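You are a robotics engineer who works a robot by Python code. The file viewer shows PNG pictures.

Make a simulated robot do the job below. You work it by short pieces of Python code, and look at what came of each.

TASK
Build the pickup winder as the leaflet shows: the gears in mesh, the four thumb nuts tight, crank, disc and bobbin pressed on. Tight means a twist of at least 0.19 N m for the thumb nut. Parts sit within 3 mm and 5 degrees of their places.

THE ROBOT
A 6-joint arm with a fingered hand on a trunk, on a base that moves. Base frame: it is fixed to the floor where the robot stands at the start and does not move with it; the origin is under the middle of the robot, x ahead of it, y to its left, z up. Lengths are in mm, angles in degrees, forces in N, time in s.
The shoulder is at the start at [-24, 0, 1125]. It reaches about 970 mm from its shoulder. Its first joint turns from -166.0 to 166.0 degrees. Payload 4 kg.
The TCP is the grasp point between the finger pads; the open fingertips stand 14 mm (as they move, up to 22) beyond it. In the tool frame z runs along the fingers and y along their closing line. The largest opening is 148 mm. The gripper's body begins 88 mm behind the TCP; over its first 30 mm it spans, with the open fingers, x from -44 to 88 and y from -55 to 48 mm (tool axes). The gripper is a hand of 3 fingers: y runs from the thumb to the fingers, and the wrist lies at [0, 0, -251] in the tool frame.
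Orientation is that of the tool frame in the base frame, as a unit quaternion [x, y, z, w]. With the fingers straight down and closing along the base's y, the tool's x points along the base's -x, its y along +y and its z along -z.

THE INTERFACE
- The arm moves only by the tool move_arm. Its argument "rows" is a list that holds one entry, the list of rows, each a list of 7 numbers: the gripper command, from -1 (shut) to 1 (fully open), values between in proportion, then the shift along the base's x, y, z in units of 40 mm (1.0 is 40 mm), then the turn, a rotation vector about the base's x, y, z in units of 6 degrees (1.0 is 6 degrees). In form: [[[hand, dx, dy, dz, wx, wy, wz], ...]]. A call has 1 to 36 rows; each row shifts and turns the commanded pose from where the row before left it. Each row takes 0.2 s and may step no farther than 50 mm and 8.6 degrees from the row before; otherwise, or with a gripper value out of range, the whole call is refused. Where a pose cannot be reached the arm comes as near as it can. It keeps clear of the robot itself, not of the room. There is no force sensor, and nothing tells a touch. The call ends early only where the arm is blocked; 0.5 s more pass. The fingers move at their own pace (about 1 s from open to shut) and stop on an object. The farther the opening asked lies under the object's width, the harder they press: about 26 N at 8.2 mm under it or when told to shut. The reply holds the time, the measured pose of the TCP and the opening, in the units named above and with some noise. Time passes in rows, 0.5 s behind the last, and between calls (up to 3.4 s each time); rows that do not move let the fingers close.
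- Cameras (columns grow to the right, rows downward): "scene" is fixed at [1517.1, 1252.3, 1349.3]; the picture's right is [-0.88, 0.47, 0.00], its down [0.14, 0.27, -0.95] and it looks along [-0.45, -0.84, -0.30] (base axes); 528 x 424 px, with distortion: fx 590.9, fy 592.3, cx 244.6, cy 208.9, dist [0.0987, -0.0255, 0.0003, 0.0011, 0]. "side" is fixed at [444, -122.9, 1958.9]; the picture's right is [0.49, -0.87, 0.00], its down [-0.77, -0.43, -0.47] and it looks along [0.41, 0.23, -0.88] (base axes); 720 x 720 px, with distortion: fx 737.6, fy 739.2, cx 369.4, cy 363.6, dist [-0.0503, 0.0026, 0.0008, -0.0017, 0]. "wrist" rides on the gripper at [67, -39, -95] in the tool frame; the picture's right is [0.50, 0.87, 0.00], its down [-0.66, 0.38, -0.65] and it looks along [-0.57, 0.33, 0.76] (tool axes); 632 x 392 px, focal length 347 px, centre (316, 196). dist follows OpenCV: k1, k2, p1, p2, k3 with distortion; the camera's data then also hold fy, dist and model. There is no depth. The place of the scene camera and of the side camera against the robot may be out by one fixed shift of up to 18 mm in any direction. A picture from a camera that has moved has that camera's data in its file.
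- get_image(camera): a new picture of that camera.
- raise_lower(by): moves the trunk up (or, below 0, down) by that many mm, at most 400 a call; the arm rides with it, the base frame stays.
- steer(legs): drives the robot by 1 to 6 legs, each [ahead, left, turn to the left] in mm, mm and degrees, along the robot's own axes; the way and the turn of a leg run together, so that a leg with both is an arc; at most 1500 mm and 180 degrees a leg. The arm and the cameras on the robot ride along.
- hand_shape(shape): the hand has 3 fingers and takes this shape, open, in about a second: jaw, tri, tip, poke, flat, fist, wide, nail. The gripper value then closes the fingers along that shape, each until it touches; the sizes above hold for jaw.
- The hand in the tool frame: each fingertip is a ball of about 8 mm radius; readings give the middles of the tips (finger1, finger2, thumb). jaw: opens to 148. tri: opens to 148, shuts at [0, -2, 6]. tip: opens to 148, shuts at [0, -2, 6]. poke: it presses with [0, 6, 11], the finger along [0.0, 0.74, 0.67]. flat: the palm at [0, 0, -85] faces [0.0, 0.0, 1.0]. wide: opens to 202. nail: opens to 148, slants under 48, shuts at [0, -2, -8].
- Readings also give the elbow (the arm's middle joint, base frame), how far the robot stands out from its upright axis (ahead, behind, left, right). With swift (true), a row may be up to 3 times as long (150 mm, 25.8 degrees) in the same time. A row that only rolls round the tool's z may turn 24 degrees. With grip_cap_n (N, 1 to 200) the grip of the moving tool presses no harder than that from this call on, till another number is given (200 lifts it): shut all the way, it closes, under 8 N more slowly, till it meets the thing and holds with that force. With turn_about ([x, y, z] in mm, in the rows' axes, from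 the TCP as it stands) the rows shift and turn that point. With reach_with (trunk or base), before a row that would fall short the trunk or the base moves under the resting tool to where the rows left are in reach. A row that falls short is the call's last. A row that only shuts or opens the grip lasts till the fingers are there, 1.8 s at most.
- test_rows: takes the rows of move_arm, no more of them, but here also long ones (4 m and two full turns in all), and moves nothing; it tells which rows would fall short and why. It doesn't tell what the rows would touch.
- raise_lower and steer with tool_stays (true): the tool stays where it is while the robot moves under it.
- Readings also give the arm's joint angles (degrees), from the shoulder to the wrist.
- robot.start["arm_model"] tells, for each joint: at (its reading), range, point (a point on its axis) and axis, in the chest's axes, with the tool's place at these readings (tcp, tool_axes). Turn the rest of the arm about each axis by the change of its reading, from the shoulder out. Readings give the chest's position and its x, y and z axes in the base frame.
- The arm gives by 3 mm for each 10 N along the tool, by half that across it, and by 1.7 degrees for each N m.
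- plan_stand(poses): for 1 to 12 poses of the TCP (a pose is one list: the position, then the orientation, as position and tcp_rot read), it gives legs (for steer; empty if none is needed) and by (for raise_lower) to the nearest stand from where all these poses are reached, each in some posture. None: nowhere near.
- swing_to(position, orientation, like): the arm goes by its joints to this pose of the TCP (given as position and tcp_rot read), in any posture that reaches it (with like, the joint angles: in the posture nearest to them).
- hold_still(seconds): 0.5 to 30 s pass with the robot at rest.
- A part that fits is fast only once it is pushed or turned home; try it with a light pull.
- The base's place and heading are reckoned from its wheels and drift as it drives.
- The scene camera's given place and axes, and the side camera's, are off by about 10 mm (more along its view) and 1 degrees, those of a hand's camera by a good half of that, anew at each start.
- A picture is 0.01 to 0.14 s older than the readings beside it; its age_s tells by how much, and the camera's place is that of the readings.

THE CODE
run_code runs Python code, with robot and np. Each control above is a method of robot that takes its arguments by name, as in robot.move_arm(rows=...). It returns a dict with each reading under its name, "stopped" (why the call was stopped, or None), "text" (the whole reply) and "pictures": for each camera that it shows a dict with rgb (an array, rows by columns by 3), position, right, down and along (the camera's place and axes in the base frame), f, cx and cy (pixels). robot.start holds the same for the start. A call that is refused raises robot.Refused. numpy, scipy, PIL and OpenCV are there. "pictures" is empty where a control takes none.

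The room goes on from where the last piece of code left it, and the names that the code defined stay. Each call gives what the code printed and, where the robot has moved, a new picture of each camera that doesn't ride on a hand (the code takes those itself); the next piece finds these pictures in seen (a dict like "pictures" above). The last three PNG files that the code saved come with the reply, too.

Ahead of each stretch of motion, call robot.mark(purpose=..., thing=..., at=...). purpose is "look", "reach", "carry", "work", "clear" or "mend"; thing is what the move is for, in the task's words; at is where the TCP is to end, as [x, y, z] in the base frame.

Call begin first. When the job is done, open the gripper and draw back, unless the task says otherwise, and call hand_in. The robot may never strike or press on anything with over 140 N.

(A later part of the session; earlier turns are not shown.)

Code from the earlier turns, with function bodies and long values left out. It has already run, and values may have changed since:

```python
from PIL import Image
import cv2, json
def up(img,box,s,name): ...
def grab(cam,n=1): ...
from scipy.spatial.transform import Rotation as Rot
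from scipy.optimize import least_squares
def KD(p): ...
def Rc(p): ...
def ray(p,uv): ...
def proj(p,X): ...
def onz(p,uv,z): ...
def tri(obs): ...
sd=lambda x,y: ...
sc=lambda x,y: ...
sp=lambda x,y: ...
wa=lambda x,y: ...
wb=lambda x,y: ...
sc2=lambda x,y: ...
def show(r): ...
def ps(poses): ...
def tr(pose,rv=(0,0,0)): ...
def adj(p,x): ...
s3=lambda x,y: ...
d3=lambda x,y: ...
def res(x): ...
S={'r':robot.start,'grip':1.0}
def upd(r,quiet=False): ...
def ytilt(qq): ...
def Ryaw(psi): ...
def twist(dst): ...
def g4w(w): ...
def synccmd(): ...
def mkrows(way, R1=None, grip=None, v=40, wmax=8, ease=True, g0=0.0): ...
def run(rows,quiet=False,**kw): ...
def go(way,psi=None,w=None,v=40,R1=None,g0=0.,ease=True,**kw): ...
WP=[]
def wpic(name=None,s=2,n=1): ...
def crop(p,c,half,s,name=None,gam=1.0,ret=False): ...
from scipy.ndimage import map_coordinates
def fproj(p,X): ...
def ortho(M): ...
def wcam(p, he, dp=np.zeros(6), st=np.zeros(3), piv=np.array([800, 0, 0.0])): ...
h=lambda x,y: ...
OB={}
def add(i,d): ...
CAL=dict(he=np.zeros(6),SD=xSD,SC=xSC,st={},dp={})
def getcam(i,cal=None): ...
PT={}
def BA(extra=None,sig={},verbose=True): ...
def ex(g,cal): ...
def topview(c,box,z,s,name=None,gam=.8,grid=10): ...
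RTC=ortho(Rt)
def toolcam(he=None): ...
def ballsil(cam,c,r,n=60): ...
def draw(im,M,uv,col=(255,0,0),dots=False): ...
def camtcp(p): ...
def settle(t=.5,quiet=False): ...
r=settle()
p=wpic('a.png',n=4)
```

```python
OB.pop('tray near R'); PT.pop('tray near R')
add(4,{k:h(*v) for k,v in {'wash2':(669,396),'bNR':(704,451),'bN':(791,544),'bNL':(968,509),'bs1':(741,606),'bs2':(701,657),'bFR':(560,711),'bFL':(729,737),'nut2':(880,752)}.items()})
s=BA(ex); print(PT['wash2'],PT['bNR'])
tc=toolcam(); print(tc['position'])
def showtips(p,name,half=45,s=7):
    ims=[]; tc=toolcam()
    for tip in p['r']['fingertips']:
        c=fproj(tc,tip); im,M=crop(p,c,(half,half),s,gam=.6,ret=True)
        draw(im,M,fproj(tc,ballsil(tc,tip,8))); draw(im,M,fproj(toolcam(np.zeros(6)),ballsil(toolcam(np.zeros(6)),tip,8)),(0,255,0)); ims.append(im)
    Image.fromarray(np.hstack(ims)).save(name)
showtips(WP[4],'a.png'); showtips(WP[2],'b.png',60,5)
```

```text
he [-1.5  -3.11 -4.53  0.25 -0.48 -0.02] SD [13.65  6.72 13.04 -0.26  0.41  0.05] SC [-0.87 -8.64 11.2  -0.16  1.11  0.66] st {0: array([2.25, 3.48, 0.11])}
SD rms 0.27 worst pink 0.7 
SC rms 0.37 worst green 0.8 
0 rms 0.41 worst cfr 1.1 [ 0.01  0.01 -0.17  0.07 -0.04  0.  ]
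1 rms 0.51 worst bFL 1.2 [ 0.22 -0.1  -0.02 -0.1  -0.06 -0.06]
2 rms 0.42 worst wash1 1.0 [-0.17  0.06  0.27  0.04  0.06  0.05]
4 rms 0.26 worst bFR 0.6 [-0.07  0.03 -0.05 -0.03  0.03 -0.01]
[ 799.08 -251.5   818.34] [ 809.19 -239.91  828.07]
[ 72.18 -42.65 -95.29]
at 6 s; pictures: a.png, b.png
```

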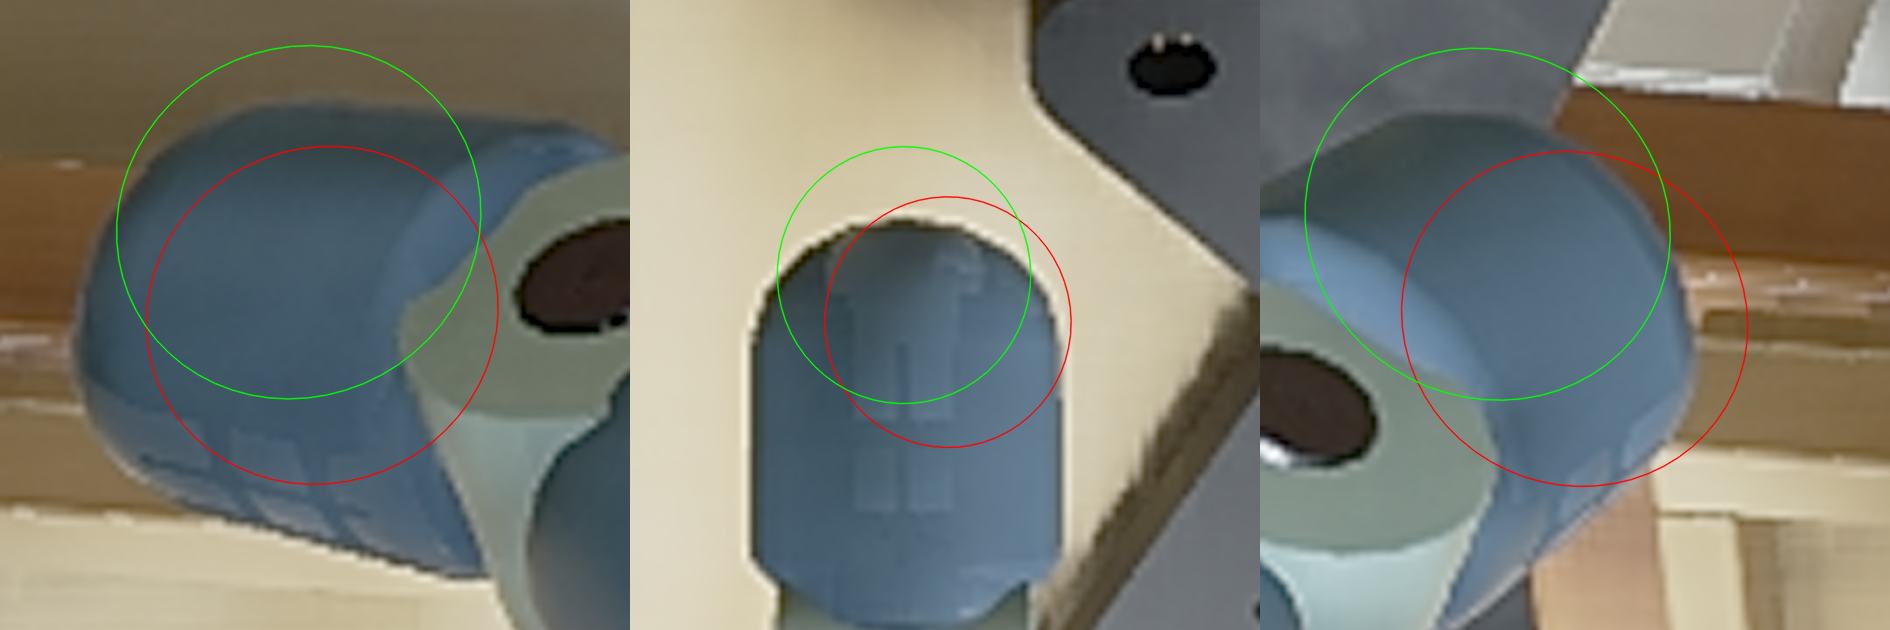

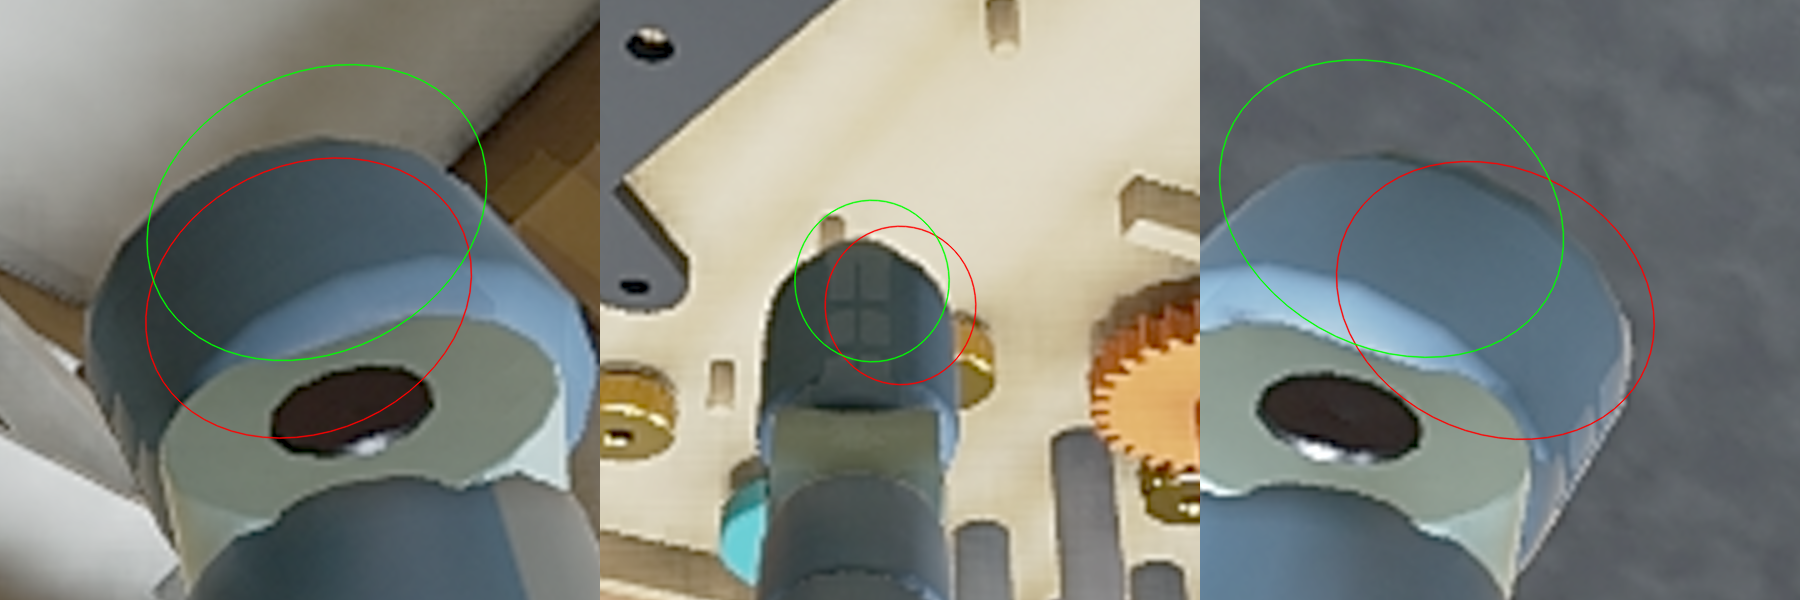

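```python
NOM=np.array([67.1,-38.75,-95.]); al=np.array([-.566,.3268,.7568]); al/=np.linalg.norm(al); rt=np.array([.5,np.sqrt(3)/2,0]); RTC=ortho(np.array([rt,np.cross(al,rt),al]).T); TTC=NOM
def camtcp(p):
    Rt=ortho(Rc(p).T)@RTC.T; return p['position']-Rt@NOM, ytilt(Rot.from_matrix(Rt).as_quat())
def imgf(p):
    if 'g' not in p: p['g']=np.sqrt(np.clip(p.get('f32',p['rgb']).astype(np.float32),0,255)/255)*255
    return p['g']
def edges(p,uv,nrm,srch=2.5,pol=0,wt=None):
    G=imgf(p); t=np.arange(-srch-.5,srch+.51,.125)
    Q=uv[:,None,:]+nrm[:,None,:]*t[None,:,None]; tg=np.stack([-nrm[:,1],nrm[:,0]],1)
    V=0
    for o in(-.5,0,.5):
        Qo=Q+o*tg[:,None,:]
        V=V+np.stack([map_coordinates(G[...,c],[Qo[...,1],Qo[...,0]],order=1,mode='nearest') for c in range(3)],-1)/3
    D=V[:,8:]-V[:,:-8]; tt=t[4:-4]
    if wt is not None: m=D@np.array(wt,float)
    else: m=np.linalg.norm(D,axis=2) if pol==0 else pol*D.mean(2)*1.7
    j=m.argmax(1); st=m[np.arange(len(m)),j]; off=np.zeros(len(m))
    for i in range(len(m)):
        a=max(0,j[i]-7); b=min(len(tt),j[i]+8); w=np.clip(m[i,a:b]-.5*st[i],0,None)+1e-9; off[i]=(w*tt[a:b]).sum()/w.sum()
    ok=(j>0)&(j<len(tt)-1)&(uv[:,0]>2)&(uv[:,0]<G.shape[1]-3)&(uv[:,1]>2)&(uv[:,1]<G.shape[0]-3)
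    return uv+nrm*off[:,None],np.where(ok,st,0)
def circ(c,r,az,nz=(0,0)):
    a=np.radians(az); dx,dy=r*np.cos(a),r*np.sin(a); return np.stack([c[0]+dx,c[1]+dy,c[2]+nz[0]*dx+nz[1]*dy],-1)
def fitcirc(cam,c,r,az=None,srch=2.5,pol=0,fixr=False,nz=(0,0),minst=12,wt=None,it=3):
    az=np.arange(0,360,6.) if az is None else np.array(az,float); x=np.array([c[0],c[1],r],float); z=c[2]
    for k in range(it):
        uv=fproj(cam,circ((x[0],x[1],z),x[2],az,nz)); tg=fproj(cam,circ((x[0],x[1],z),x[2],az+1,nz))-uv
        n=np.stack([tg[:,1],-tg[:,0]],1); n/=np.linalg.norm(n,axis=1)[:,None]
        n*=np.sign(np.sum(n*(uv-fproj(cam,(x[0],x[1],z))),1))[:,None]
        E,st=edges(cam,uv,n,srch if k==0 else min(srch,1.5),pol,wt); ok=st>minst
        if ok.sum()<6: return None
        f=lambda y:np.r_[np.sum((fproj(cam,circ((y[0],y[1],z),y[2],az[ok],nz))-E[ok])*n[ok],1),(y[2]-r)*(30 if fixr else .3)]
        s=least_squares(f,x,loss='cauchy',f_scale=.3); x=s.x
    return dict(c=np.array([x[0],x[1],z]),r=x[2],rms=float(np.median(np.abs(s.fun))),n=int(ok.sum()),E=E[ok],uv=fproj(cam,(x[0],x[1],z)),nz=nz)
RAD={'bNR':3.4,'bNL':3.4,'bFR':3.4,'bFL':3.4,'bs1':4.6,'bs2':4.6,'bN':9,'bF':8,'wash2':4.4,'wash1':4.4,'nut1':3,'nut2':3,'nut3':3,'green':4.3,'orange':4.3}
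tiles=[]
for c in (2,4,1):
    cam=getcam(c)
    for n,r0 in RAD.items():
        if c not in OB[n]: continue
        X=onz(cam,OB[n][c],PT[n][2]); br=n[0]=='b'
        f=fitcirc(cam,X,r0,srch=1.5,nz=(-.066,0) if br else (0,0),minst=6)
        im,M=crop(cam,OB[n][c],(16,12),6,gam=.6,ret=True)
        if f is not None:
            draw(im,M,fproj(cam,circ(f['c'],f['r'],np.arange(0,361,10.),f['nz']))); draw(im,M,f['E'],(0,255,0),True)
            print(c,n,'r %.2f rms %.2f n %d'%(f['r'],f['rms'],f['n']),f['uv']-OB[n][c])
        cv2.putText(im,f'{c} {n}',(2,12),0,.45,(255,255,0),1); tiles.append(im)
def mosaic(t,nc,name):
    t=list(t)
    while len(t)%nc: t.append(t[0]*0)
    Image.fromarray(np.vstack([np.hstack(t[i:i+nc]) for i in range(0,len(t),nc)])).save(name)
mosaic(tiles,8,'a.png')
```

```text
2 bNR r 3.46 rms 0.05 n 60 [0.12 0.35]
2 bNL r 3.28 rms 0.09 n 60 [0.13 0.88]
2 bFR r 3.18 rms 0.06 n 60 [ 0.03 -0.04]
2 bFL r 3.14 rms 0.07 n 60 [-0.79  0.13]
2 bs1 r 4.37 rms 0.07 n 60 [-0.16  0.26]
2 bs2 r 4.20 rms 0.09 n 60 [-0.24  0.38]
2 bN r 9.01 rms 0.08 n 60 [-0.11  0.5 ]
2 bF r 7.85 rms 0.08 n 60 [0.28 0.24]
2 wash2 r 4.51 rms 0.36 n 59 [-0.24  1.29]
2 wash1 r 3.72 rms 0.08 n 60 [-0.93  0.33]
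2 nut1 r 3.75 rms 0.17 n 60 [0.03 0.4 ]
2 nut3 r 2.77 rms 0.13 n 46 [0.66 0.24]
2 green r 3.79 rms 0.08 n 60 [0.97 0.02]
2 orange r 3.82 rms 0.08 n 60 [0.11 0.37]
4 bNR r 3.46 rms 0.09 n 60 [0.12 0.17]
4 bNL r 3.40 rms 0.06 n 60 [-0.13  0.06]
4 bFR r 3.17 rms 0.11 n 60 [-0.45  0.28]
4 bFL r 3.13 rms 0.07 n 60 [-0.16 -0.53]
4 bs1 r 4.26 rms 0.05 n 60 [-0.14 -0.07]
4 bs2 r 4.09 rms 0.05 n 60 [-0.09 -0.69]
4 bN r 8.92 rms 0.07 n 60 [-0.27 -0.01]
4 wash2 r 4.24 rms 0.11 n 45 [ 0.75 -0.14]
4 nut2 r 2.56 rms 0.11 n 49 [0.09 0.78]
1 bNR r 3.07 rms 0.05 n 60 [ 0.09 -0.37]
1 bNL r 3.04 rms 0.05 n 60 [ 0.2  -0.29]
1 bFR r 3.03 rms 0.04 n 60 [-0.25  1.07]
1 bFL r 2.92 rms 0.04 n 57 [-1.59  0.54]
1 bs1 r 3.99 rms 0.09 n 60 [-0.18  0.27]
1 bs2 r 3.96 rms 0.10 n 60 [-0.15  0.46]
1 bN r 8.86 rms 0.10 n 60 [-0.17  0.66]
1 bF r 7.53 rms 0.08 n 54 [-0.43  0.87]
1 wash2 r 3.91 rms 0.16 n 60 [0.02 0.29]
1 wash1 r 3.52 rms 0.07 n 60 [-1.08  0.85]
1 nut1 r 2.50 rms 0.06 n 60 [-0.42  0.57]
1 nut2 r 5.38 rms 0.27 n 54 [-2.28 -0.21]
1 nut3 r 6.03 rms 0.23 n 40 [-1.86 -0.28]
1 green r 3.48 rms 0.06 n 60 [-0.33  0.63]
1 orange r 3.64 rms 0.06 n 60 [-0.52  0.18]
at 6 s; pictures: a.png
```

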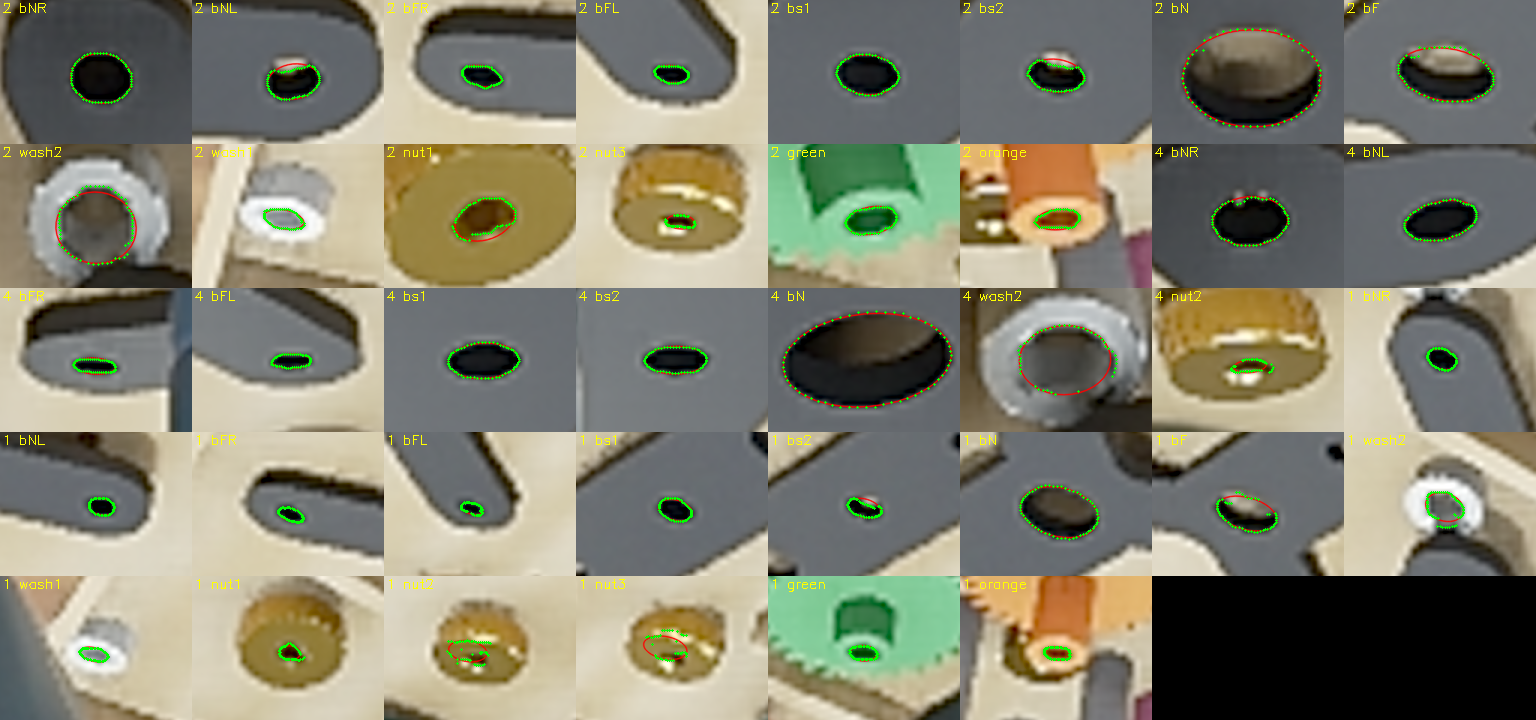

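```python
for c in (2,4,1):
    cam=getcam(c)
    for n,r0 in RAD.items():
        if c not in OB[n]: continue
        X=onz(cam,OB[n][c],PT[n][2]); br=n[0]=='b'
        if n.startswith('nut'): f=fitcirc(cam,X,12.2,srch=1.5,minst=6,fixr=False)
        elif n=='wash2': f=fitcirc(cam,X,7.8,az=np.arange(110,350,5),srch=1.5,minst=6,pol=-1)
        else: f=fitcirc(cam,X,r0,srch=1.5,nz=(-.066,0) if br else (0,0),minst=6)
        if n.startswith(('nut','wash2')): print(c,n,'r %.2f rms %.2f'%(f['r'],f['rms']),f['uv']-OB[n][c])
        if (c,n) in((2,'bNL'),(2,'bs2')): OB[n][c]=f['uv']-[0,.5]
        elif n.startswith('nut') and c!=2: pass
        else: OB[n][c]=f['uv']
u150=np.array([np.cos(np.radians(150)),.5,0])
def fing(cal):
    tc=toolcam(cal['he'])
    return [(fproj(tc,u150*R+[0,0,5])[0]-u)/sg for R,u,sg in((41.6,314.6,.7),(82,314.3,.6),(-20.8,313.5,1.5),(-41,314.8,1.5))]
def ex(g,cal):
    r=[(g['bin'][2]-4)/5]+[(g[a][2]-g['cnr'][2])/.3 for a in('cfr','cnl','cfl')]+[(g[a][2]-g['post a'][2])/.3 for a in('post b','post c','post d')]
    r+=[(g['wash1'][2]-g['wash2'][2])/.1,(g['nut1'][2]-g['nut2'][2])/.1,(g['nut1'][2]-g['nut3'][2])/.1,(g['bFR'][2]-g['bFL'][2])/.2]
    return r+fing(cal)
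s=BA(ex,sig={2:.3,4:.3,1:.4})
for n in PT: print(n,PT[n])
print(toolcam()['position']); showtips(WP[4],'a.png')
```

```text
2 wash2 r 7.82 rms 0.16 [0.24 0.62]
2 nut1 r 12.76 rms 0.16 [-0.36  0.01]
2 nut3 r 12.87 rms 0.15 [0.17 0.12]
4 wash2 r 7.80 rms 0.19 [0.67 0.3 ]
4 nut2 r 12.38 rms 0.14 [-0.39  1.54]
1 wash2 r 7.99 rms 0.06 [-0.08  0.35]
1 nut1 r 12.56 rms 0.14 [-0.13  0.67]
1 nut2 r 12.00 rms 0.17 [-0.75  1.76]
1 nut3 r 13.12 rms 0.17 [-0.68  1.1 ]
he [ 1.29 -5.77 -5.1   0.04 -0.24 -0.11] SD [ 8.56  7.46 16.58 -0.15  0.36  0.21] SC [-4.21  1.36 15.69 -0.07  1.03  0.77] st {0: array([0.72, 1.89, 0.04])}
SD rms 0.28 worst pink 0.7 
SC rms 0.40 worst nut1 0.7 
0 rms 0.42 worst cfr 1.1 [ 0.    0.01 -0.27  0.04 -0.04  0.  ]
1 rms 0.51 worst red top 1.4 [ 0.33 -0.26 -0.09 -0.05 -0.03 -0.1 ]
2 rms 0.18 worst nut3 0.4 [0.17 0.51 0.37 0.03 0.05 0.05]
4 rms 0.08 worst bNL 0.2 [-0.72 -0.19  0.02 -0.04  0.02 -0.02]
red top [1083.33 -214.43  881.76]
purple top [1105.14    6.26  835.94]
post a [1075.81   13.71  858.32]
post b [1080.3   -39.9   858.35]
post c [1021.27    8.87  858.25]
post d [1026.09  -44.76  858.28]
pink [1029.96   35.93  827.78]
blue [971.25  15.08 851.5 ]
orange [968.93 -45.44 849.24]
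green [873.87 -51.67 839.06]
wash1 [1108.2  -267.72  816.29]
teal pin [1076.37  -90.    833.22]
crank knob [896.45  14.11 840.01]
crank ring [856.01  11.16 821.08]
nut1 [ 791.17 -105.14  820.75]
nut3 [1059.93 -154.71  820.75]
bF [ 970.1  -213.16  817.56]
bN [ 845.87 -198.3   824.34]
stamp [1018.7   156.19  874.78]
wash2 [ 797.22 -247.94  816.29]
cnr [545.63 170.72 814.47]
cfr [662.1  180.6  814.45]
snr [560.41 191.26 877.21]
sfr [645.22 196.78 880.18]
a4 [600.4  228.54 869.69]
cnl [528.33 403.24 814.47]
cfl [643.54 410.59 814.44]
snl [545.91 385.99 878.19]
bin [ 614.84 -124.85   -1.46]
leaftopR [ 704.65  527.91 1069.14]
leaftopL [ 764.03  117.79 1068.33]
bNR [ 806.94 -236.59  826.46]
bNL [ 817.41 -151.98  826.26]
bs1 [ 887.39 -203.23  822.  ]
bs2 [ 928.48 -208.31  819.81]
bFR [ 998.98 -259.27  815.15]
bFL [1009.9  -174.62  815.15]
nut2 [1000.73 -101.69  820.75]
[ 74.42 -41.49 -95.09]
at 6 s; pictures: a.png
```

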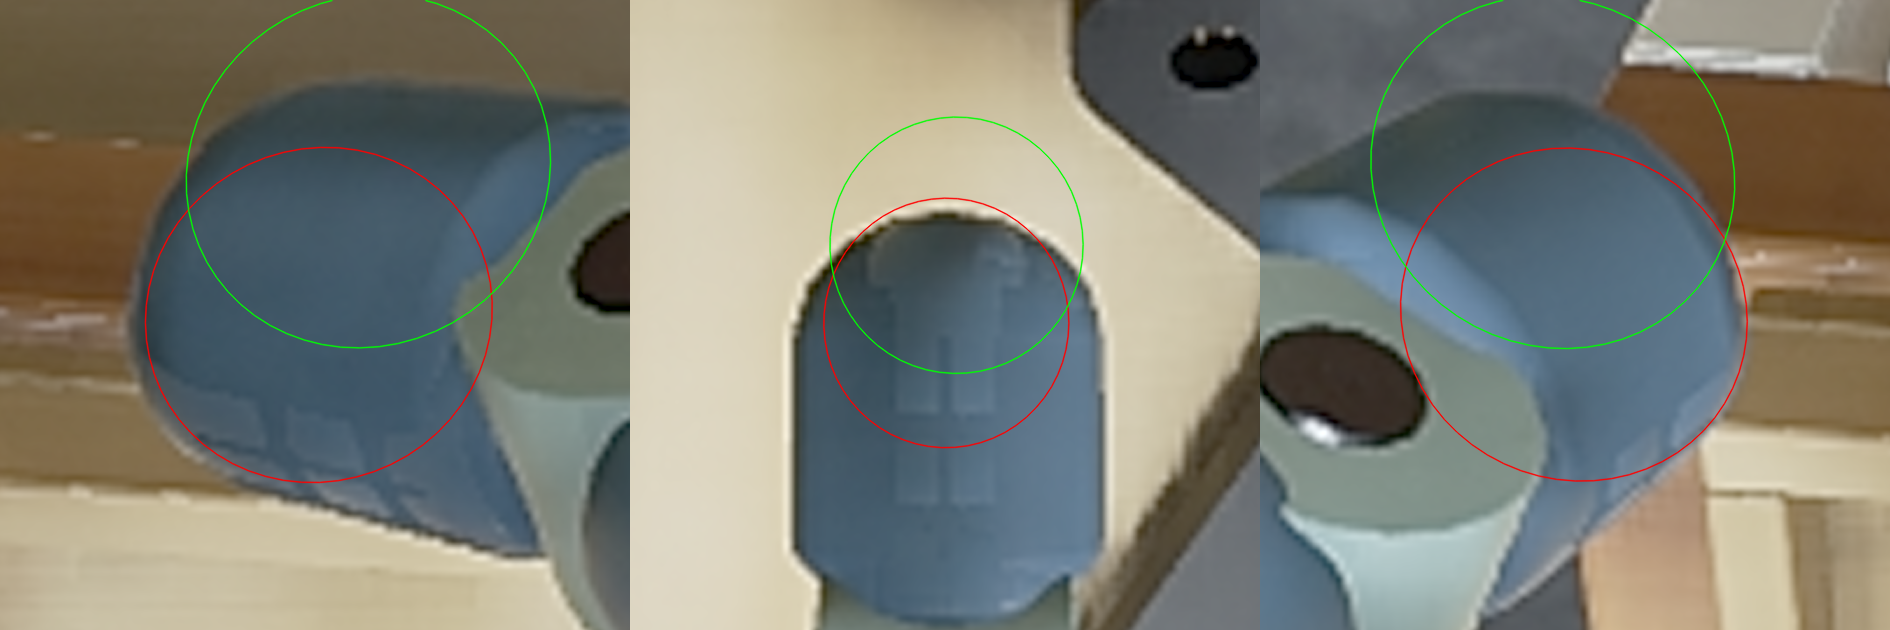

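```python
def tcp(p):
    c=getcam(p['id']); tc=toolcam(); Rt=Rc(c).T@Rc(tc); return c['position']-Rt@tc['position'],Rt
def sync(p=None):
    p=p or WP[-1]; S['cp']=tcp(p)[0]
def tipw(p,k):
    t,Rt=tcp(p); return t+Rt@np.array(p['r']['fingertips'][k])
sync(); off=tipw(WP[4],1)-S['cp']; print(S['cp'],off)
T=np.array([796,-263,827.5])-off
robot.mark(purpose='reach',thing='white spacer',at=T.tolist())
r=go(T,v=20)
p=wpic('a.png',n=4); print(tcp(p)[0],tipw(p,1),r['fingertips'])
cam=getcam(p['id']); im,M=crop(p,(330,240),(80,60),8,gam=.6,ret=True)
draw(im,M,fproj(cam,circ(PT['wash2'],7.8,np.arange(0,361,10.)))); draw(im,M,fproj(cam,circ(PT['bNR'],3.4,np.arange(0,361,10.))));draw(im,M,fproj(cam,ballsil(cam,tipw(p,1),8)))
Image.fromarray(im).save('b.png')
```

```text
[ 756.77 -266.01  868.1 ] [40.93  6.63 -5.21]
t 7.4 pos [755.2, -269.4, 833.1] yaw/tilt [-20.28  -0.13  -0.09] w 73.6 j [31.3, 49.1, 0.0, 80.5, 5.5, 44.0, -91.0] base [209.9, -82.7, 14.1]  
pic 5
[ 756.04 -270.    832.07] [ 799.85 -261.67  825.87] [[38.5, 23.0, 6.2], [-38.2, 23.0, 6.3], [-0.4, -43.4, 5.6]]
at 7 s; pictures: scene, side, a.png, b.png
```

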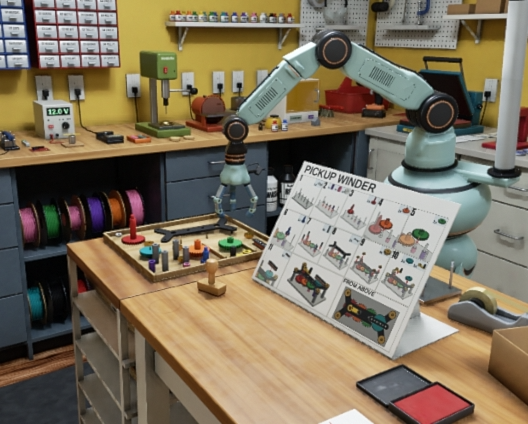

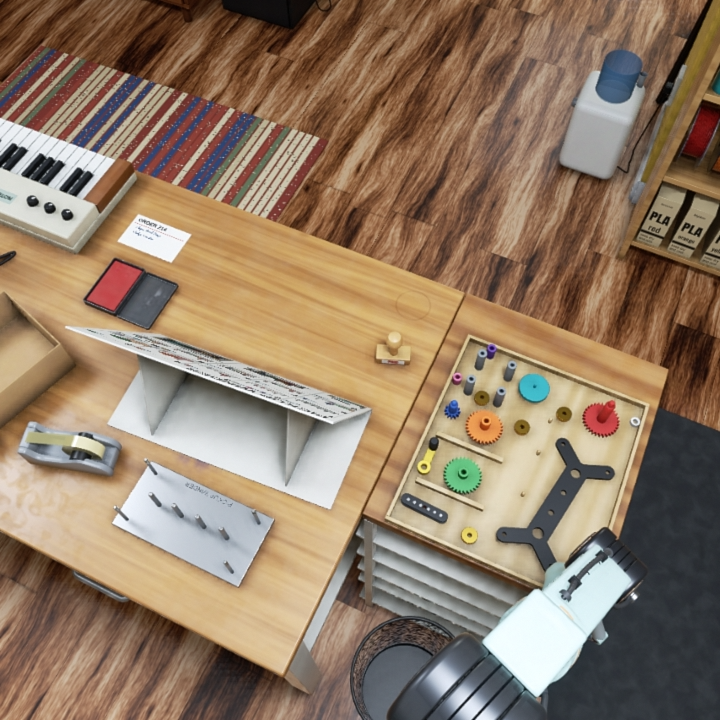

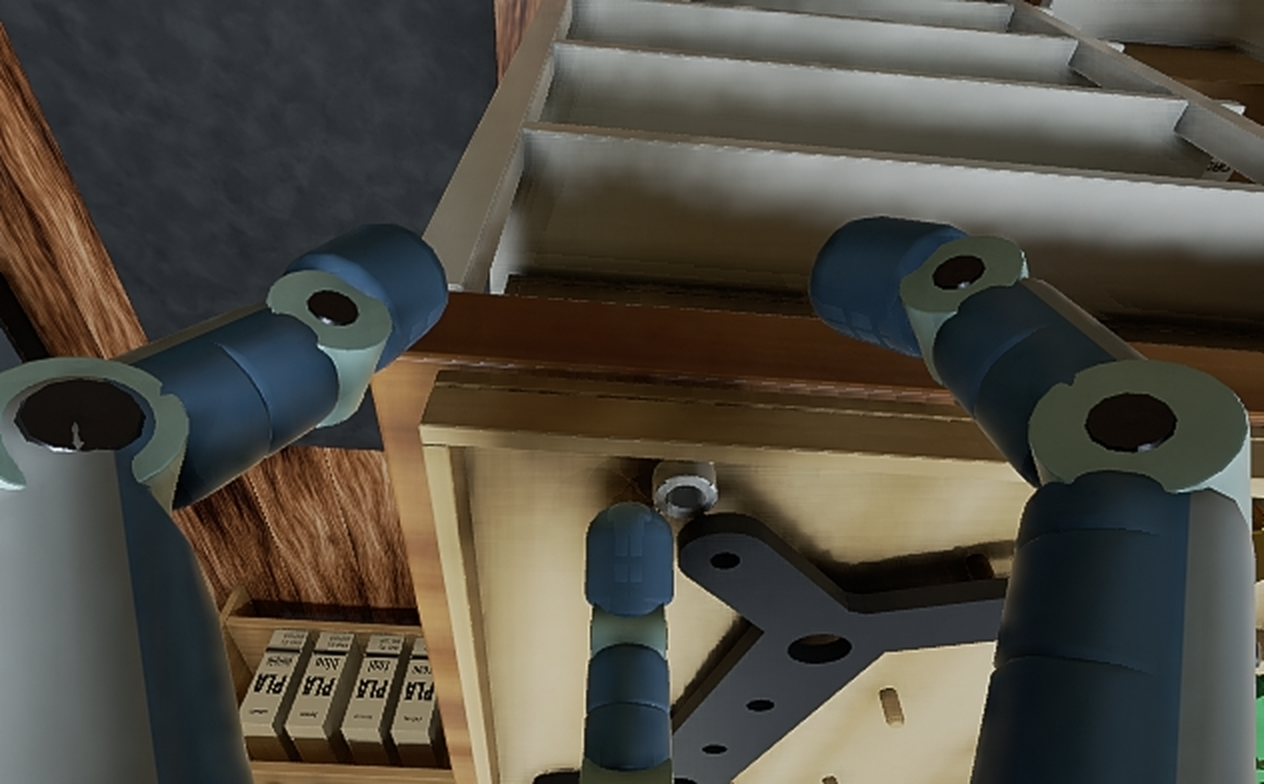

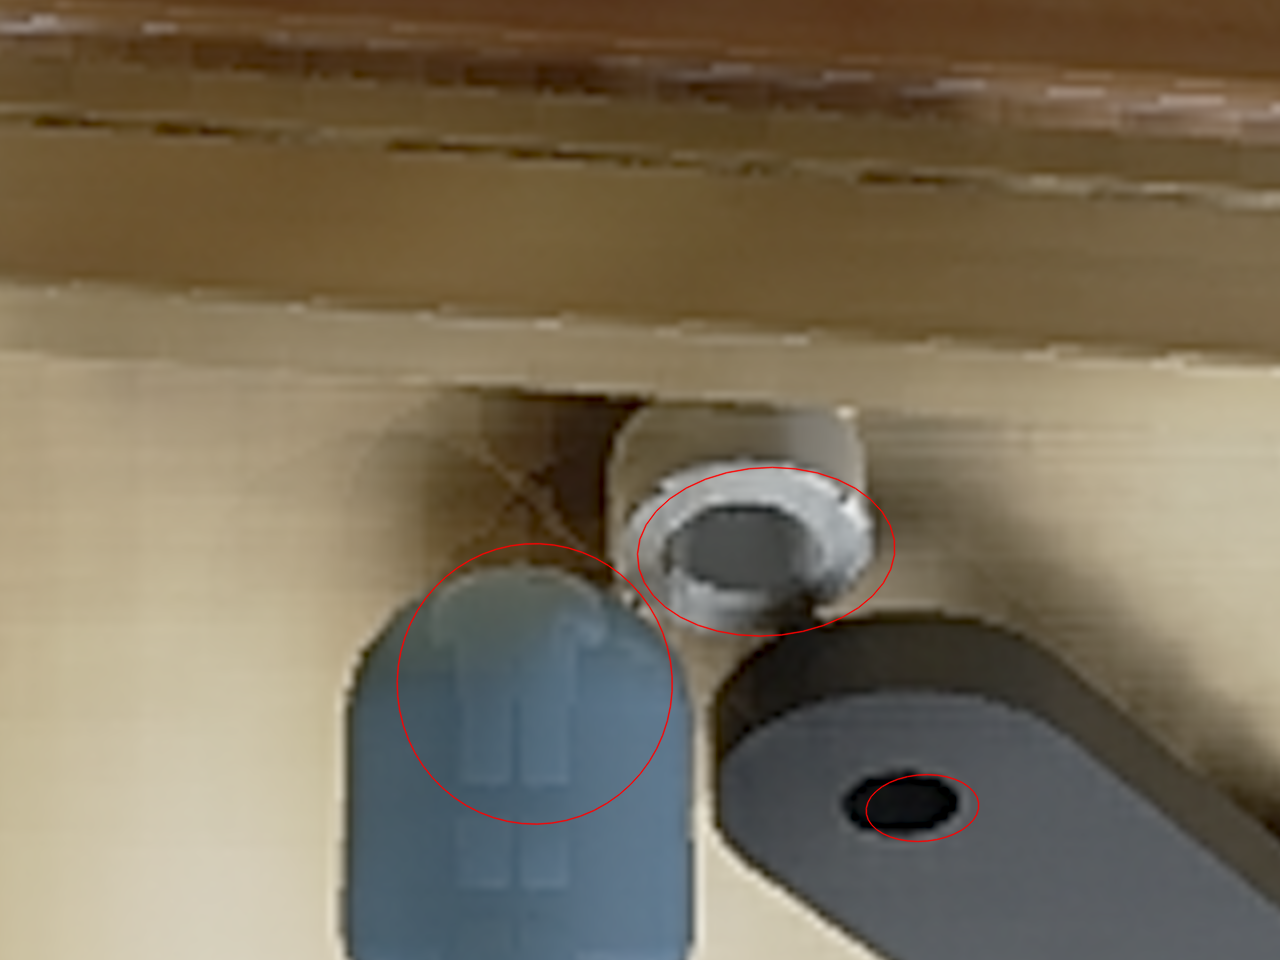

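```python
def locate(i,obs,sig=.25,sp_=(.8,.8,.8,.08,.08,.08),free=False):
    # obs: list of (X, uv); solves this picture's own pose error
    p=WP[i]; X=np.array([o[0] for o in obs]); U=np.array([o[1] for o in obs]); st=CAL['st'].get(p['stand'],np.zeros(3))
    f=lambda d:np.r_[((fproj(wcam(p,CAL['he'],d,st),X)-U)/sig).ravel(),d/np.array(sp_)]
    s=least_squares(f,np.zeros(6),loss='soft_l1'); CAL['dp'][i]=s.x
    print('dp',s.x,'res px',np.round(np.linalg.norm(s.fun[:-6].reshape(-1,2),axis=1)*sig,2))
BRN=['bNR','bNL','bN','bs1','bs2']
def bridgeobs(i,names,sh=(0,0),store=True):
    cam=getcam(i); obs=[]
    for n in names:
        X=onz(cam,fproj(cam,PT[n])+sh,PT[n][2]); f=fitcirc(cam,X,RAD[n],srch=2,nz=(-.06,0),minst=6)
        if f and f['rms']<.2 and abs(f['r']-RAD[n])<.6:
            obs.append((PT[n],f['uv']))
            if store: OB[n][i]=f['uv']
    return obs
obs=bridgeobs(5,['bNR','bN','bs1','bs2'],(-2.5,-.5)); locate(5,obs)
p=WP[5]; print(tcp(p)[0],tipw(p,1))
cam=getcam(5); f=fitcirc(cam,PT['wash2'],7.8,az=np.arange(110,300,5),srch=2,minst=6); print(f['c'],f['r'])
```

```text
dp [ 0.18  1.37  0.13 -0.    0.06  0.01] res px [0.2  0.25 0.03 0.24]
[ 756.11 -268.63  832.11] [ 799.92 -260.29  825.86]
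[ 797.29 -248.01  816.29] 7.946686076349188
at 7 s; pictures: none, as the robot has not moved
```

```python
sync(); ball=np.array([800,-261.1,825.9]); off=ball-S['cp']
robot.mark(purpose='work',thing='white spacer',at=(np.array([796.6,-248.8,822])-off).tolist())
rows=mkrows([np.array([796.6,-248.8,826.2])-off],v=7)
rows+=[[S['grip'],0,0,-2.1/40,0,0,0]]*2
r=run(rows)
p=wpic('a.png',n=4); print(tcp(p)[0],tipw(p,1),r['fingertips'])
cam=getcam(p['id']); im,M=crop(p,(330,240),(80,60),8,gam=.6,ret=True)
draw(im,M,fproj(cam,circ(PT['wash2'],7.8,np.arange(0,361,10.)))); draw(im,M,fproj(cam,circ(PT['bNR'],3.4,np.arange(0,361,10.))));draw(im,M,fproj(cam,ballsil(cam,tipw(p,1),8)))
Image.fromarray(im).save('b.png')
```

```text
t 8.7 pos [751.5, -258.5, 829.5] yaw/tilt [-20.28  -0.13  -0.09] w 73.4 j [30.3, 48.6, 0.0, 82.2, 5.5, 42.6, -90.0] base [209.9, -82.8, 14.1]  
pic 6
[ 751.91 -256.36  827.14] [ 795.74 -247.99  821.03] [[38.5, 23.0, 6.2], [-38.2, 23.0, 6.3], [-0.4, -43.4, 5.6]]
at 9 s; pictures: scene, side, a.png, b.png
```

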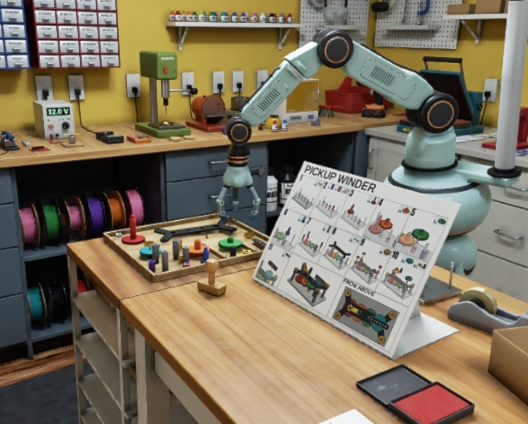

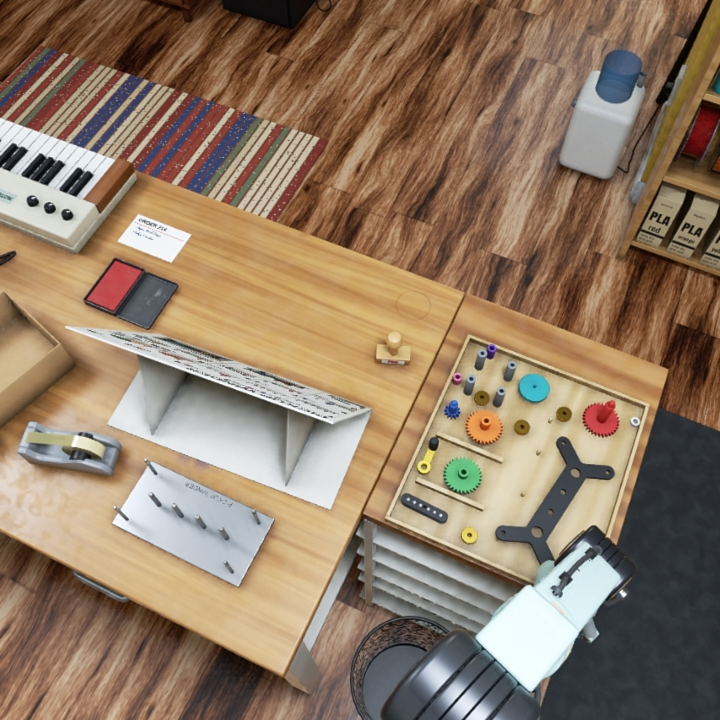

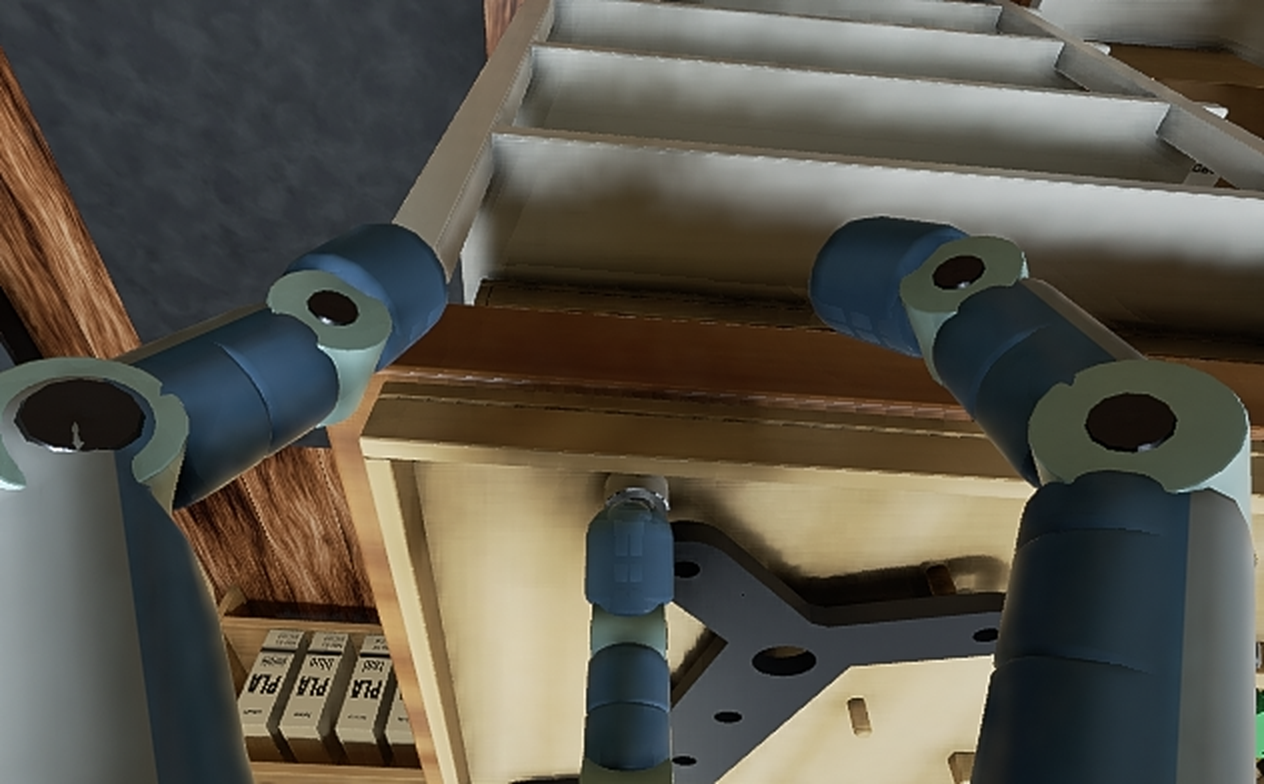

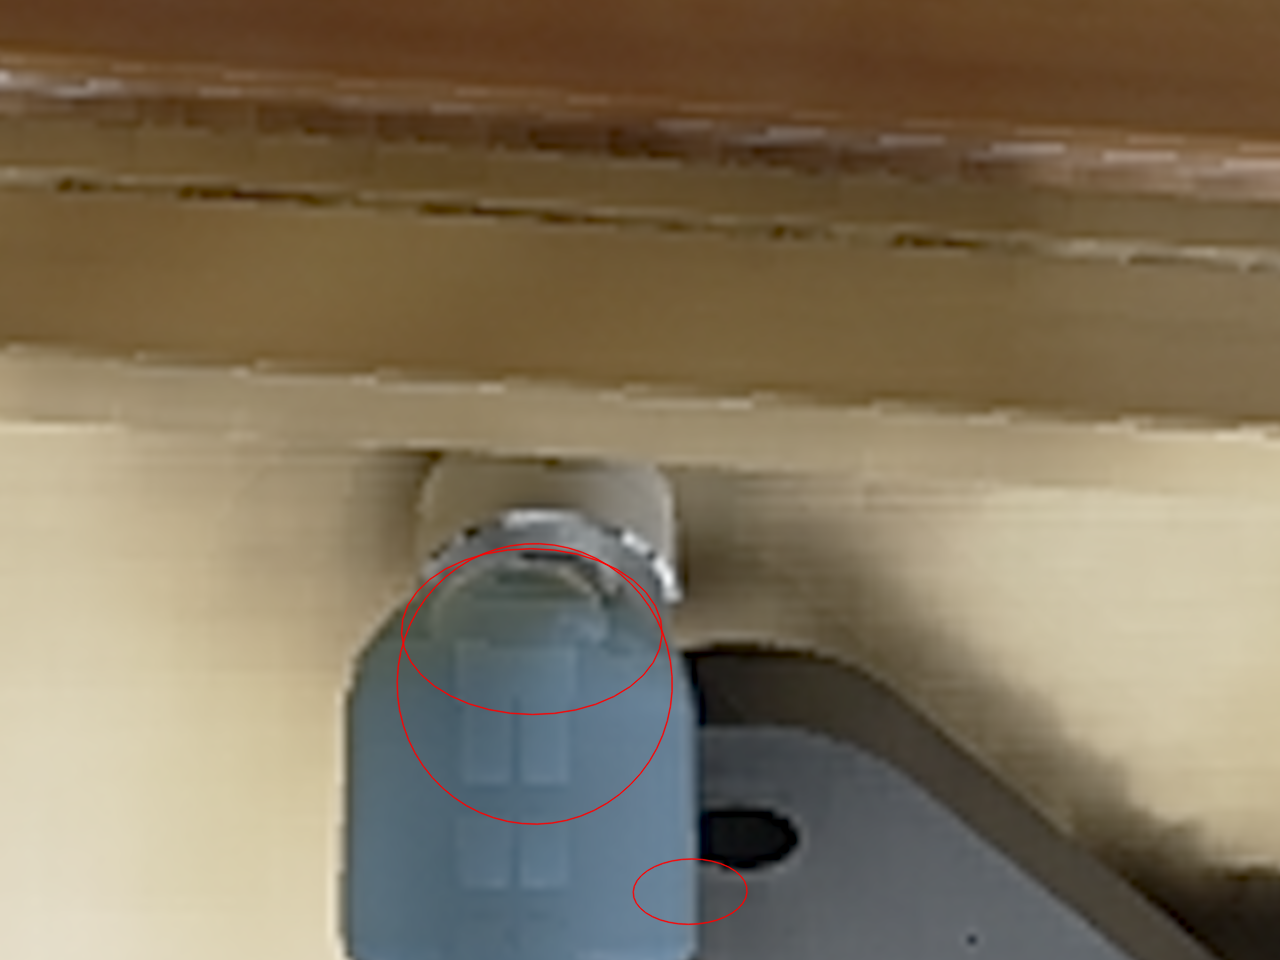

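```python
AM=robot.start['arm_model']; ap=np.array(AM['point']); aa=np.array(AM['axis'],float); a0=np.array(AM['at'])
def FK(r,j=None):
    j=np.array(r['joint angles'] if j is None else j,float); R=np.eye(3); t=np.zeros(3); el=None
    for k in (0,1,3,4,5,6):
        if k==3: el=R@ap[3]+t
        Rk=Rot.from_rotvec(aa[k]/np.linalg.norm(aa[k])*(j[k]-a0[k]),degrees=True).as_matrix(); t=R@(ap[k]-Rk@ap[k])+t; R=R@Rk
    C=ortho(np.array(r['chest axes']).T); c=np.array(r['chest position'])
    return C@(R@np.array(AM['tcp'])+t)+c, C@R@np.array(AM['tool_axes']).T, C@el+c
for p in WP:
    t,R,el=FK(p['r']); print(p['id'],'FK',t,'read',np.array(p['r']['position'])-t,'cam',camtcp(p)[0]-t,'vis',tcp(p)[0]-t,'elb',np.array(p['r']['elbow'])-el,p['r']['chest position'],ytilt(Rot.from_matrix(R).as_quat()),camtcp(p)[1])
```

```text
0 FK [ 300.31 -285.25 1061.37] read [ 0.29 -0.85 -1.07] cam [-0.69 -0.51 -1.79] vis [ 0.32  1.08 -1.98] elb [-1.09 -1.31 -0.94] [-53.8, 0.6, 1129.5] [ 0.08 -0.05 -0.04] [0.05 0.01 0.03]
1 FK [ 569.84 -288.78 1060.53] read [ 0.56 -0.42  0.77] cam [-1.61 -0.08 -1.33] vis [-1.13 -0.53 -1.42] elb [-2.82 -0.32  1.25] [157.6, -96.1, 1128.9] [13.94 -0.04 -0.02] [13.88  0.02  0.01]
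2 FK [ 767.15 -255.6   930.68] read [-1.75  0.1  -0.68] cam [-2.3  -0.79 -1.05] vis [-2.24 -0.17 -0.72] elb [-0.17 -0.78 -0.38] [157.3, -96.2, 1128.8] [-0.29 -0.09  0.01] [-0.32 -0.04  0.04]
3 FK [ 758.42 -266.12  868.25] read [-1.82 -0.58 -0.25] cam [-0.9   0.34 -0.24] vis [-0.9   0.34 -0.24] elb [-1.55 -1.7  -1.67] [157.3, -96.1, 1128.8] [-20.24  -0.17  -0.16] [-20.28  -0.11  -0.03]
4 FK [ 757.73 -266.    867.71] read [-1.03 -0.7   0.39] cam [-0.21  0.27  0.41] vis [-0.96 -0.02  0.39] elb [ 0.44  2.22 -0.44] [157.4, -96.2, 1128.8] [-20.15  -0.14  -0.06] [-20.23  -0.11  -0.04]
5 FK [ 756.03 -269.27  831.68] read [-0.83 -0.13  1.42] cam [ 0.01 -0.74  0.39] vis [0.08 0.64 0.43] elb [-1.24  0.29  3.  ] [157.5, -96.3, 1128.8] [-20.18  -0.12   0.03] [-20.25  -0.2   -0.16]
6 FK [ 753.36 -257.68  828.43] read [-1.86 -0.82  1.07] cam [-1.44  1.32 -1.3 ] vis [-1.44  1.32 -1.3 ] elb [0.12 0.53 2.23] [157.3, -96.2, 1128.8] [-20.27  -0.14  -0.12] [-20.2   -0.16  -0.28]
at 9 s; pictures: none, as the robot has not moved
```

```python
c0=S['cp'].copy()
robot.mark(purpose='work',thing='white spacer',at=(c0+[19,-26,-1.2]).tolist())
rows=[[S['grip'],0,0.7/40,-1.2/40,0,0,0]]
S['cp']=c0+[0,.7,-1.2]; rows+=mkrows([c0+[3,-13,-1.2],c0+[19,-26,-1.2]],v=7); S['cp']=c0
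r=run(rows)
p=wpic('a.png',n=4); print(tcp(p)[0],tipw(p,1),r['fingertips'],FK(r)[0])
```

```text
t 10.7 pos [771.4, -282.9, 827.2] yaw/tilt [-20.28  -0.13  -0.09] w 74.1 j [32.0, 52.3, 0.0, 74.7, 5.3, 46.6, -91.4] base [209.9, -82.7, 14.1]  
pic 7
[ 771.42 -283.12  825.39] [ 815.22 -274.71  819.14] [[38.5, 23.0, 6.2], [-38.2, 23.0, 6.3], [-0.4, -43.4, 5.6]] [ 772.06 -282.75  825.93]
at 11 s; pictures: scene, side, a.png
```

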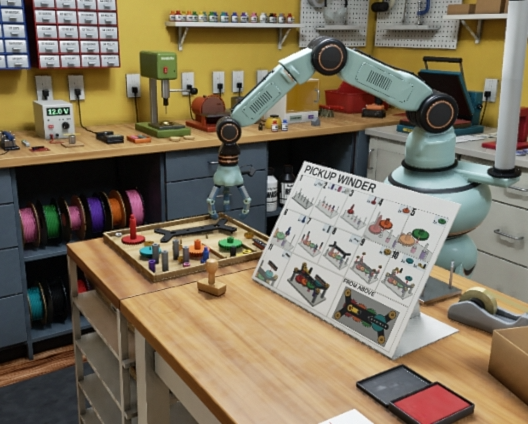

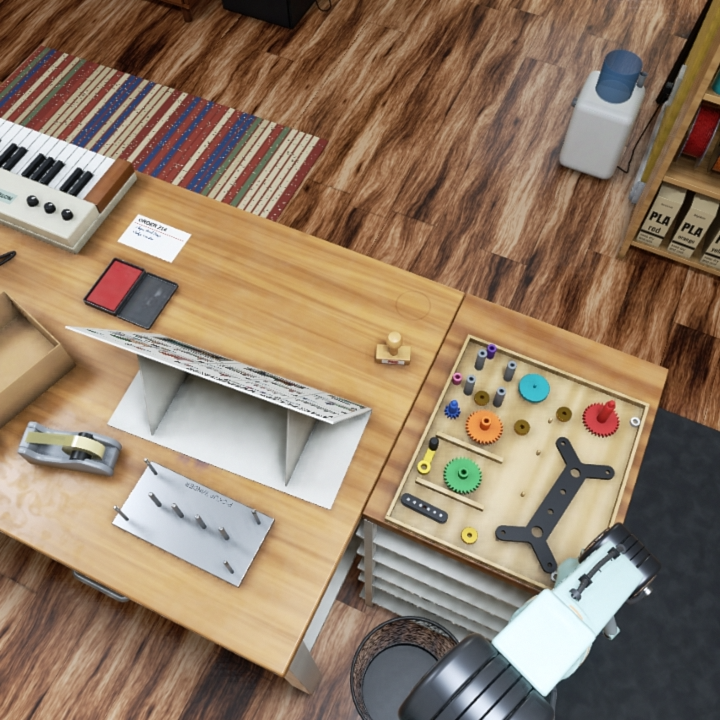

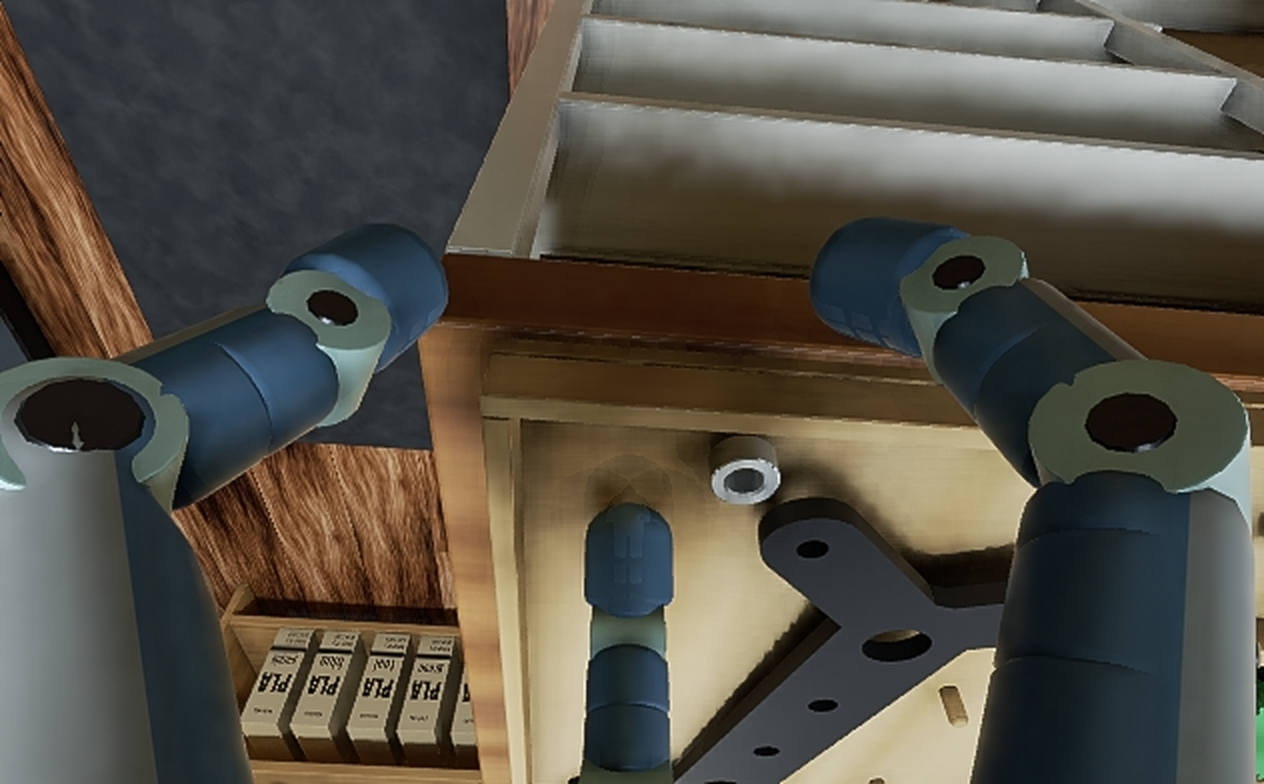

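```python
def fuse(p):
    # blend the three position readings into the picture's pose
    r=p['r']; t0=camtcp(p)[0]; fk,Rf,_=FK(r); t=(t0+np.array(r['position'])+2*(fk+S.get('fkb',np.array([-.9,-.1,0]))))/4
    Rt=ortho(Rc(p).T)@RTC.T; Rn=ortho(Rt+Rf+.5*Rot.from_quat(r['tcp_rot']).as_matrix())
    p['raw']=(p['position'].copy(),Rc(p)); Rw=Rn@RTC
    p.update(position=t+Rn@NOM,right=Rw[:,0],down=Rw[:,1],along=Rw[:,2])
for p in WP:
    if 'raw' not in p: fuse(p)
CAL['dp']={}
for i in(5,6,7):
    cam=getcam(i); print(i,tcp(WP[i])[0])
cam=getcam(7)
f=fitcirc(cam,onz(cam,h(745,480),816.3),7.8,srch=2,minst=6); print(f['c'],f['r'])
ims=[]
for i,c in((5,(340,245)),(6,(318,250)),(7,(372,238))):
    im,M=crop(WP[i],c,(30,30),10,gam=.6,ret=True); ims.append(im)
mosaic(ims,3,'a.png')
ims=[]
for i in(2,4,5,6,7):
    cam=getcam(i); row=[]
    for X in([779.3,-309,821],[892,-152,821],[819,-158,811]):
        im,M=crop(cam,fproj(cam,X),(22,16),8,gam=.6,ret=True); draw(im,M,fproj(cam,X),(255,0,0),True); row.append(im); print(i,np.round(fproj(cam,X)-[22,16]))
    ims+=row
mosaic(ims,3,'b.png')
```

```text
5 [ 755.37 -269.53  832.13]
6 [ 752.08 -257.61  828.38]
7 [ 771.29 -282.93  826.11]
[ 797.97 -251.89  816.3 ] 7.644468785649524
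2 [202.  42.]
2 [324. 239.]
2 [367. 176.]
4 [201. 145.]
4 [412. 296.]
4 [443. 220.]
5 [191. 198.]
5 [429. 345.]
5 [468. 270.]
6 [161. 206.]
6 [412. 351.]
6 [448. 276.]
7 [222. 184.]
7 [462. 345.]
7 [511. 265.]
at 11 s; pictures: a.png, b.png
```

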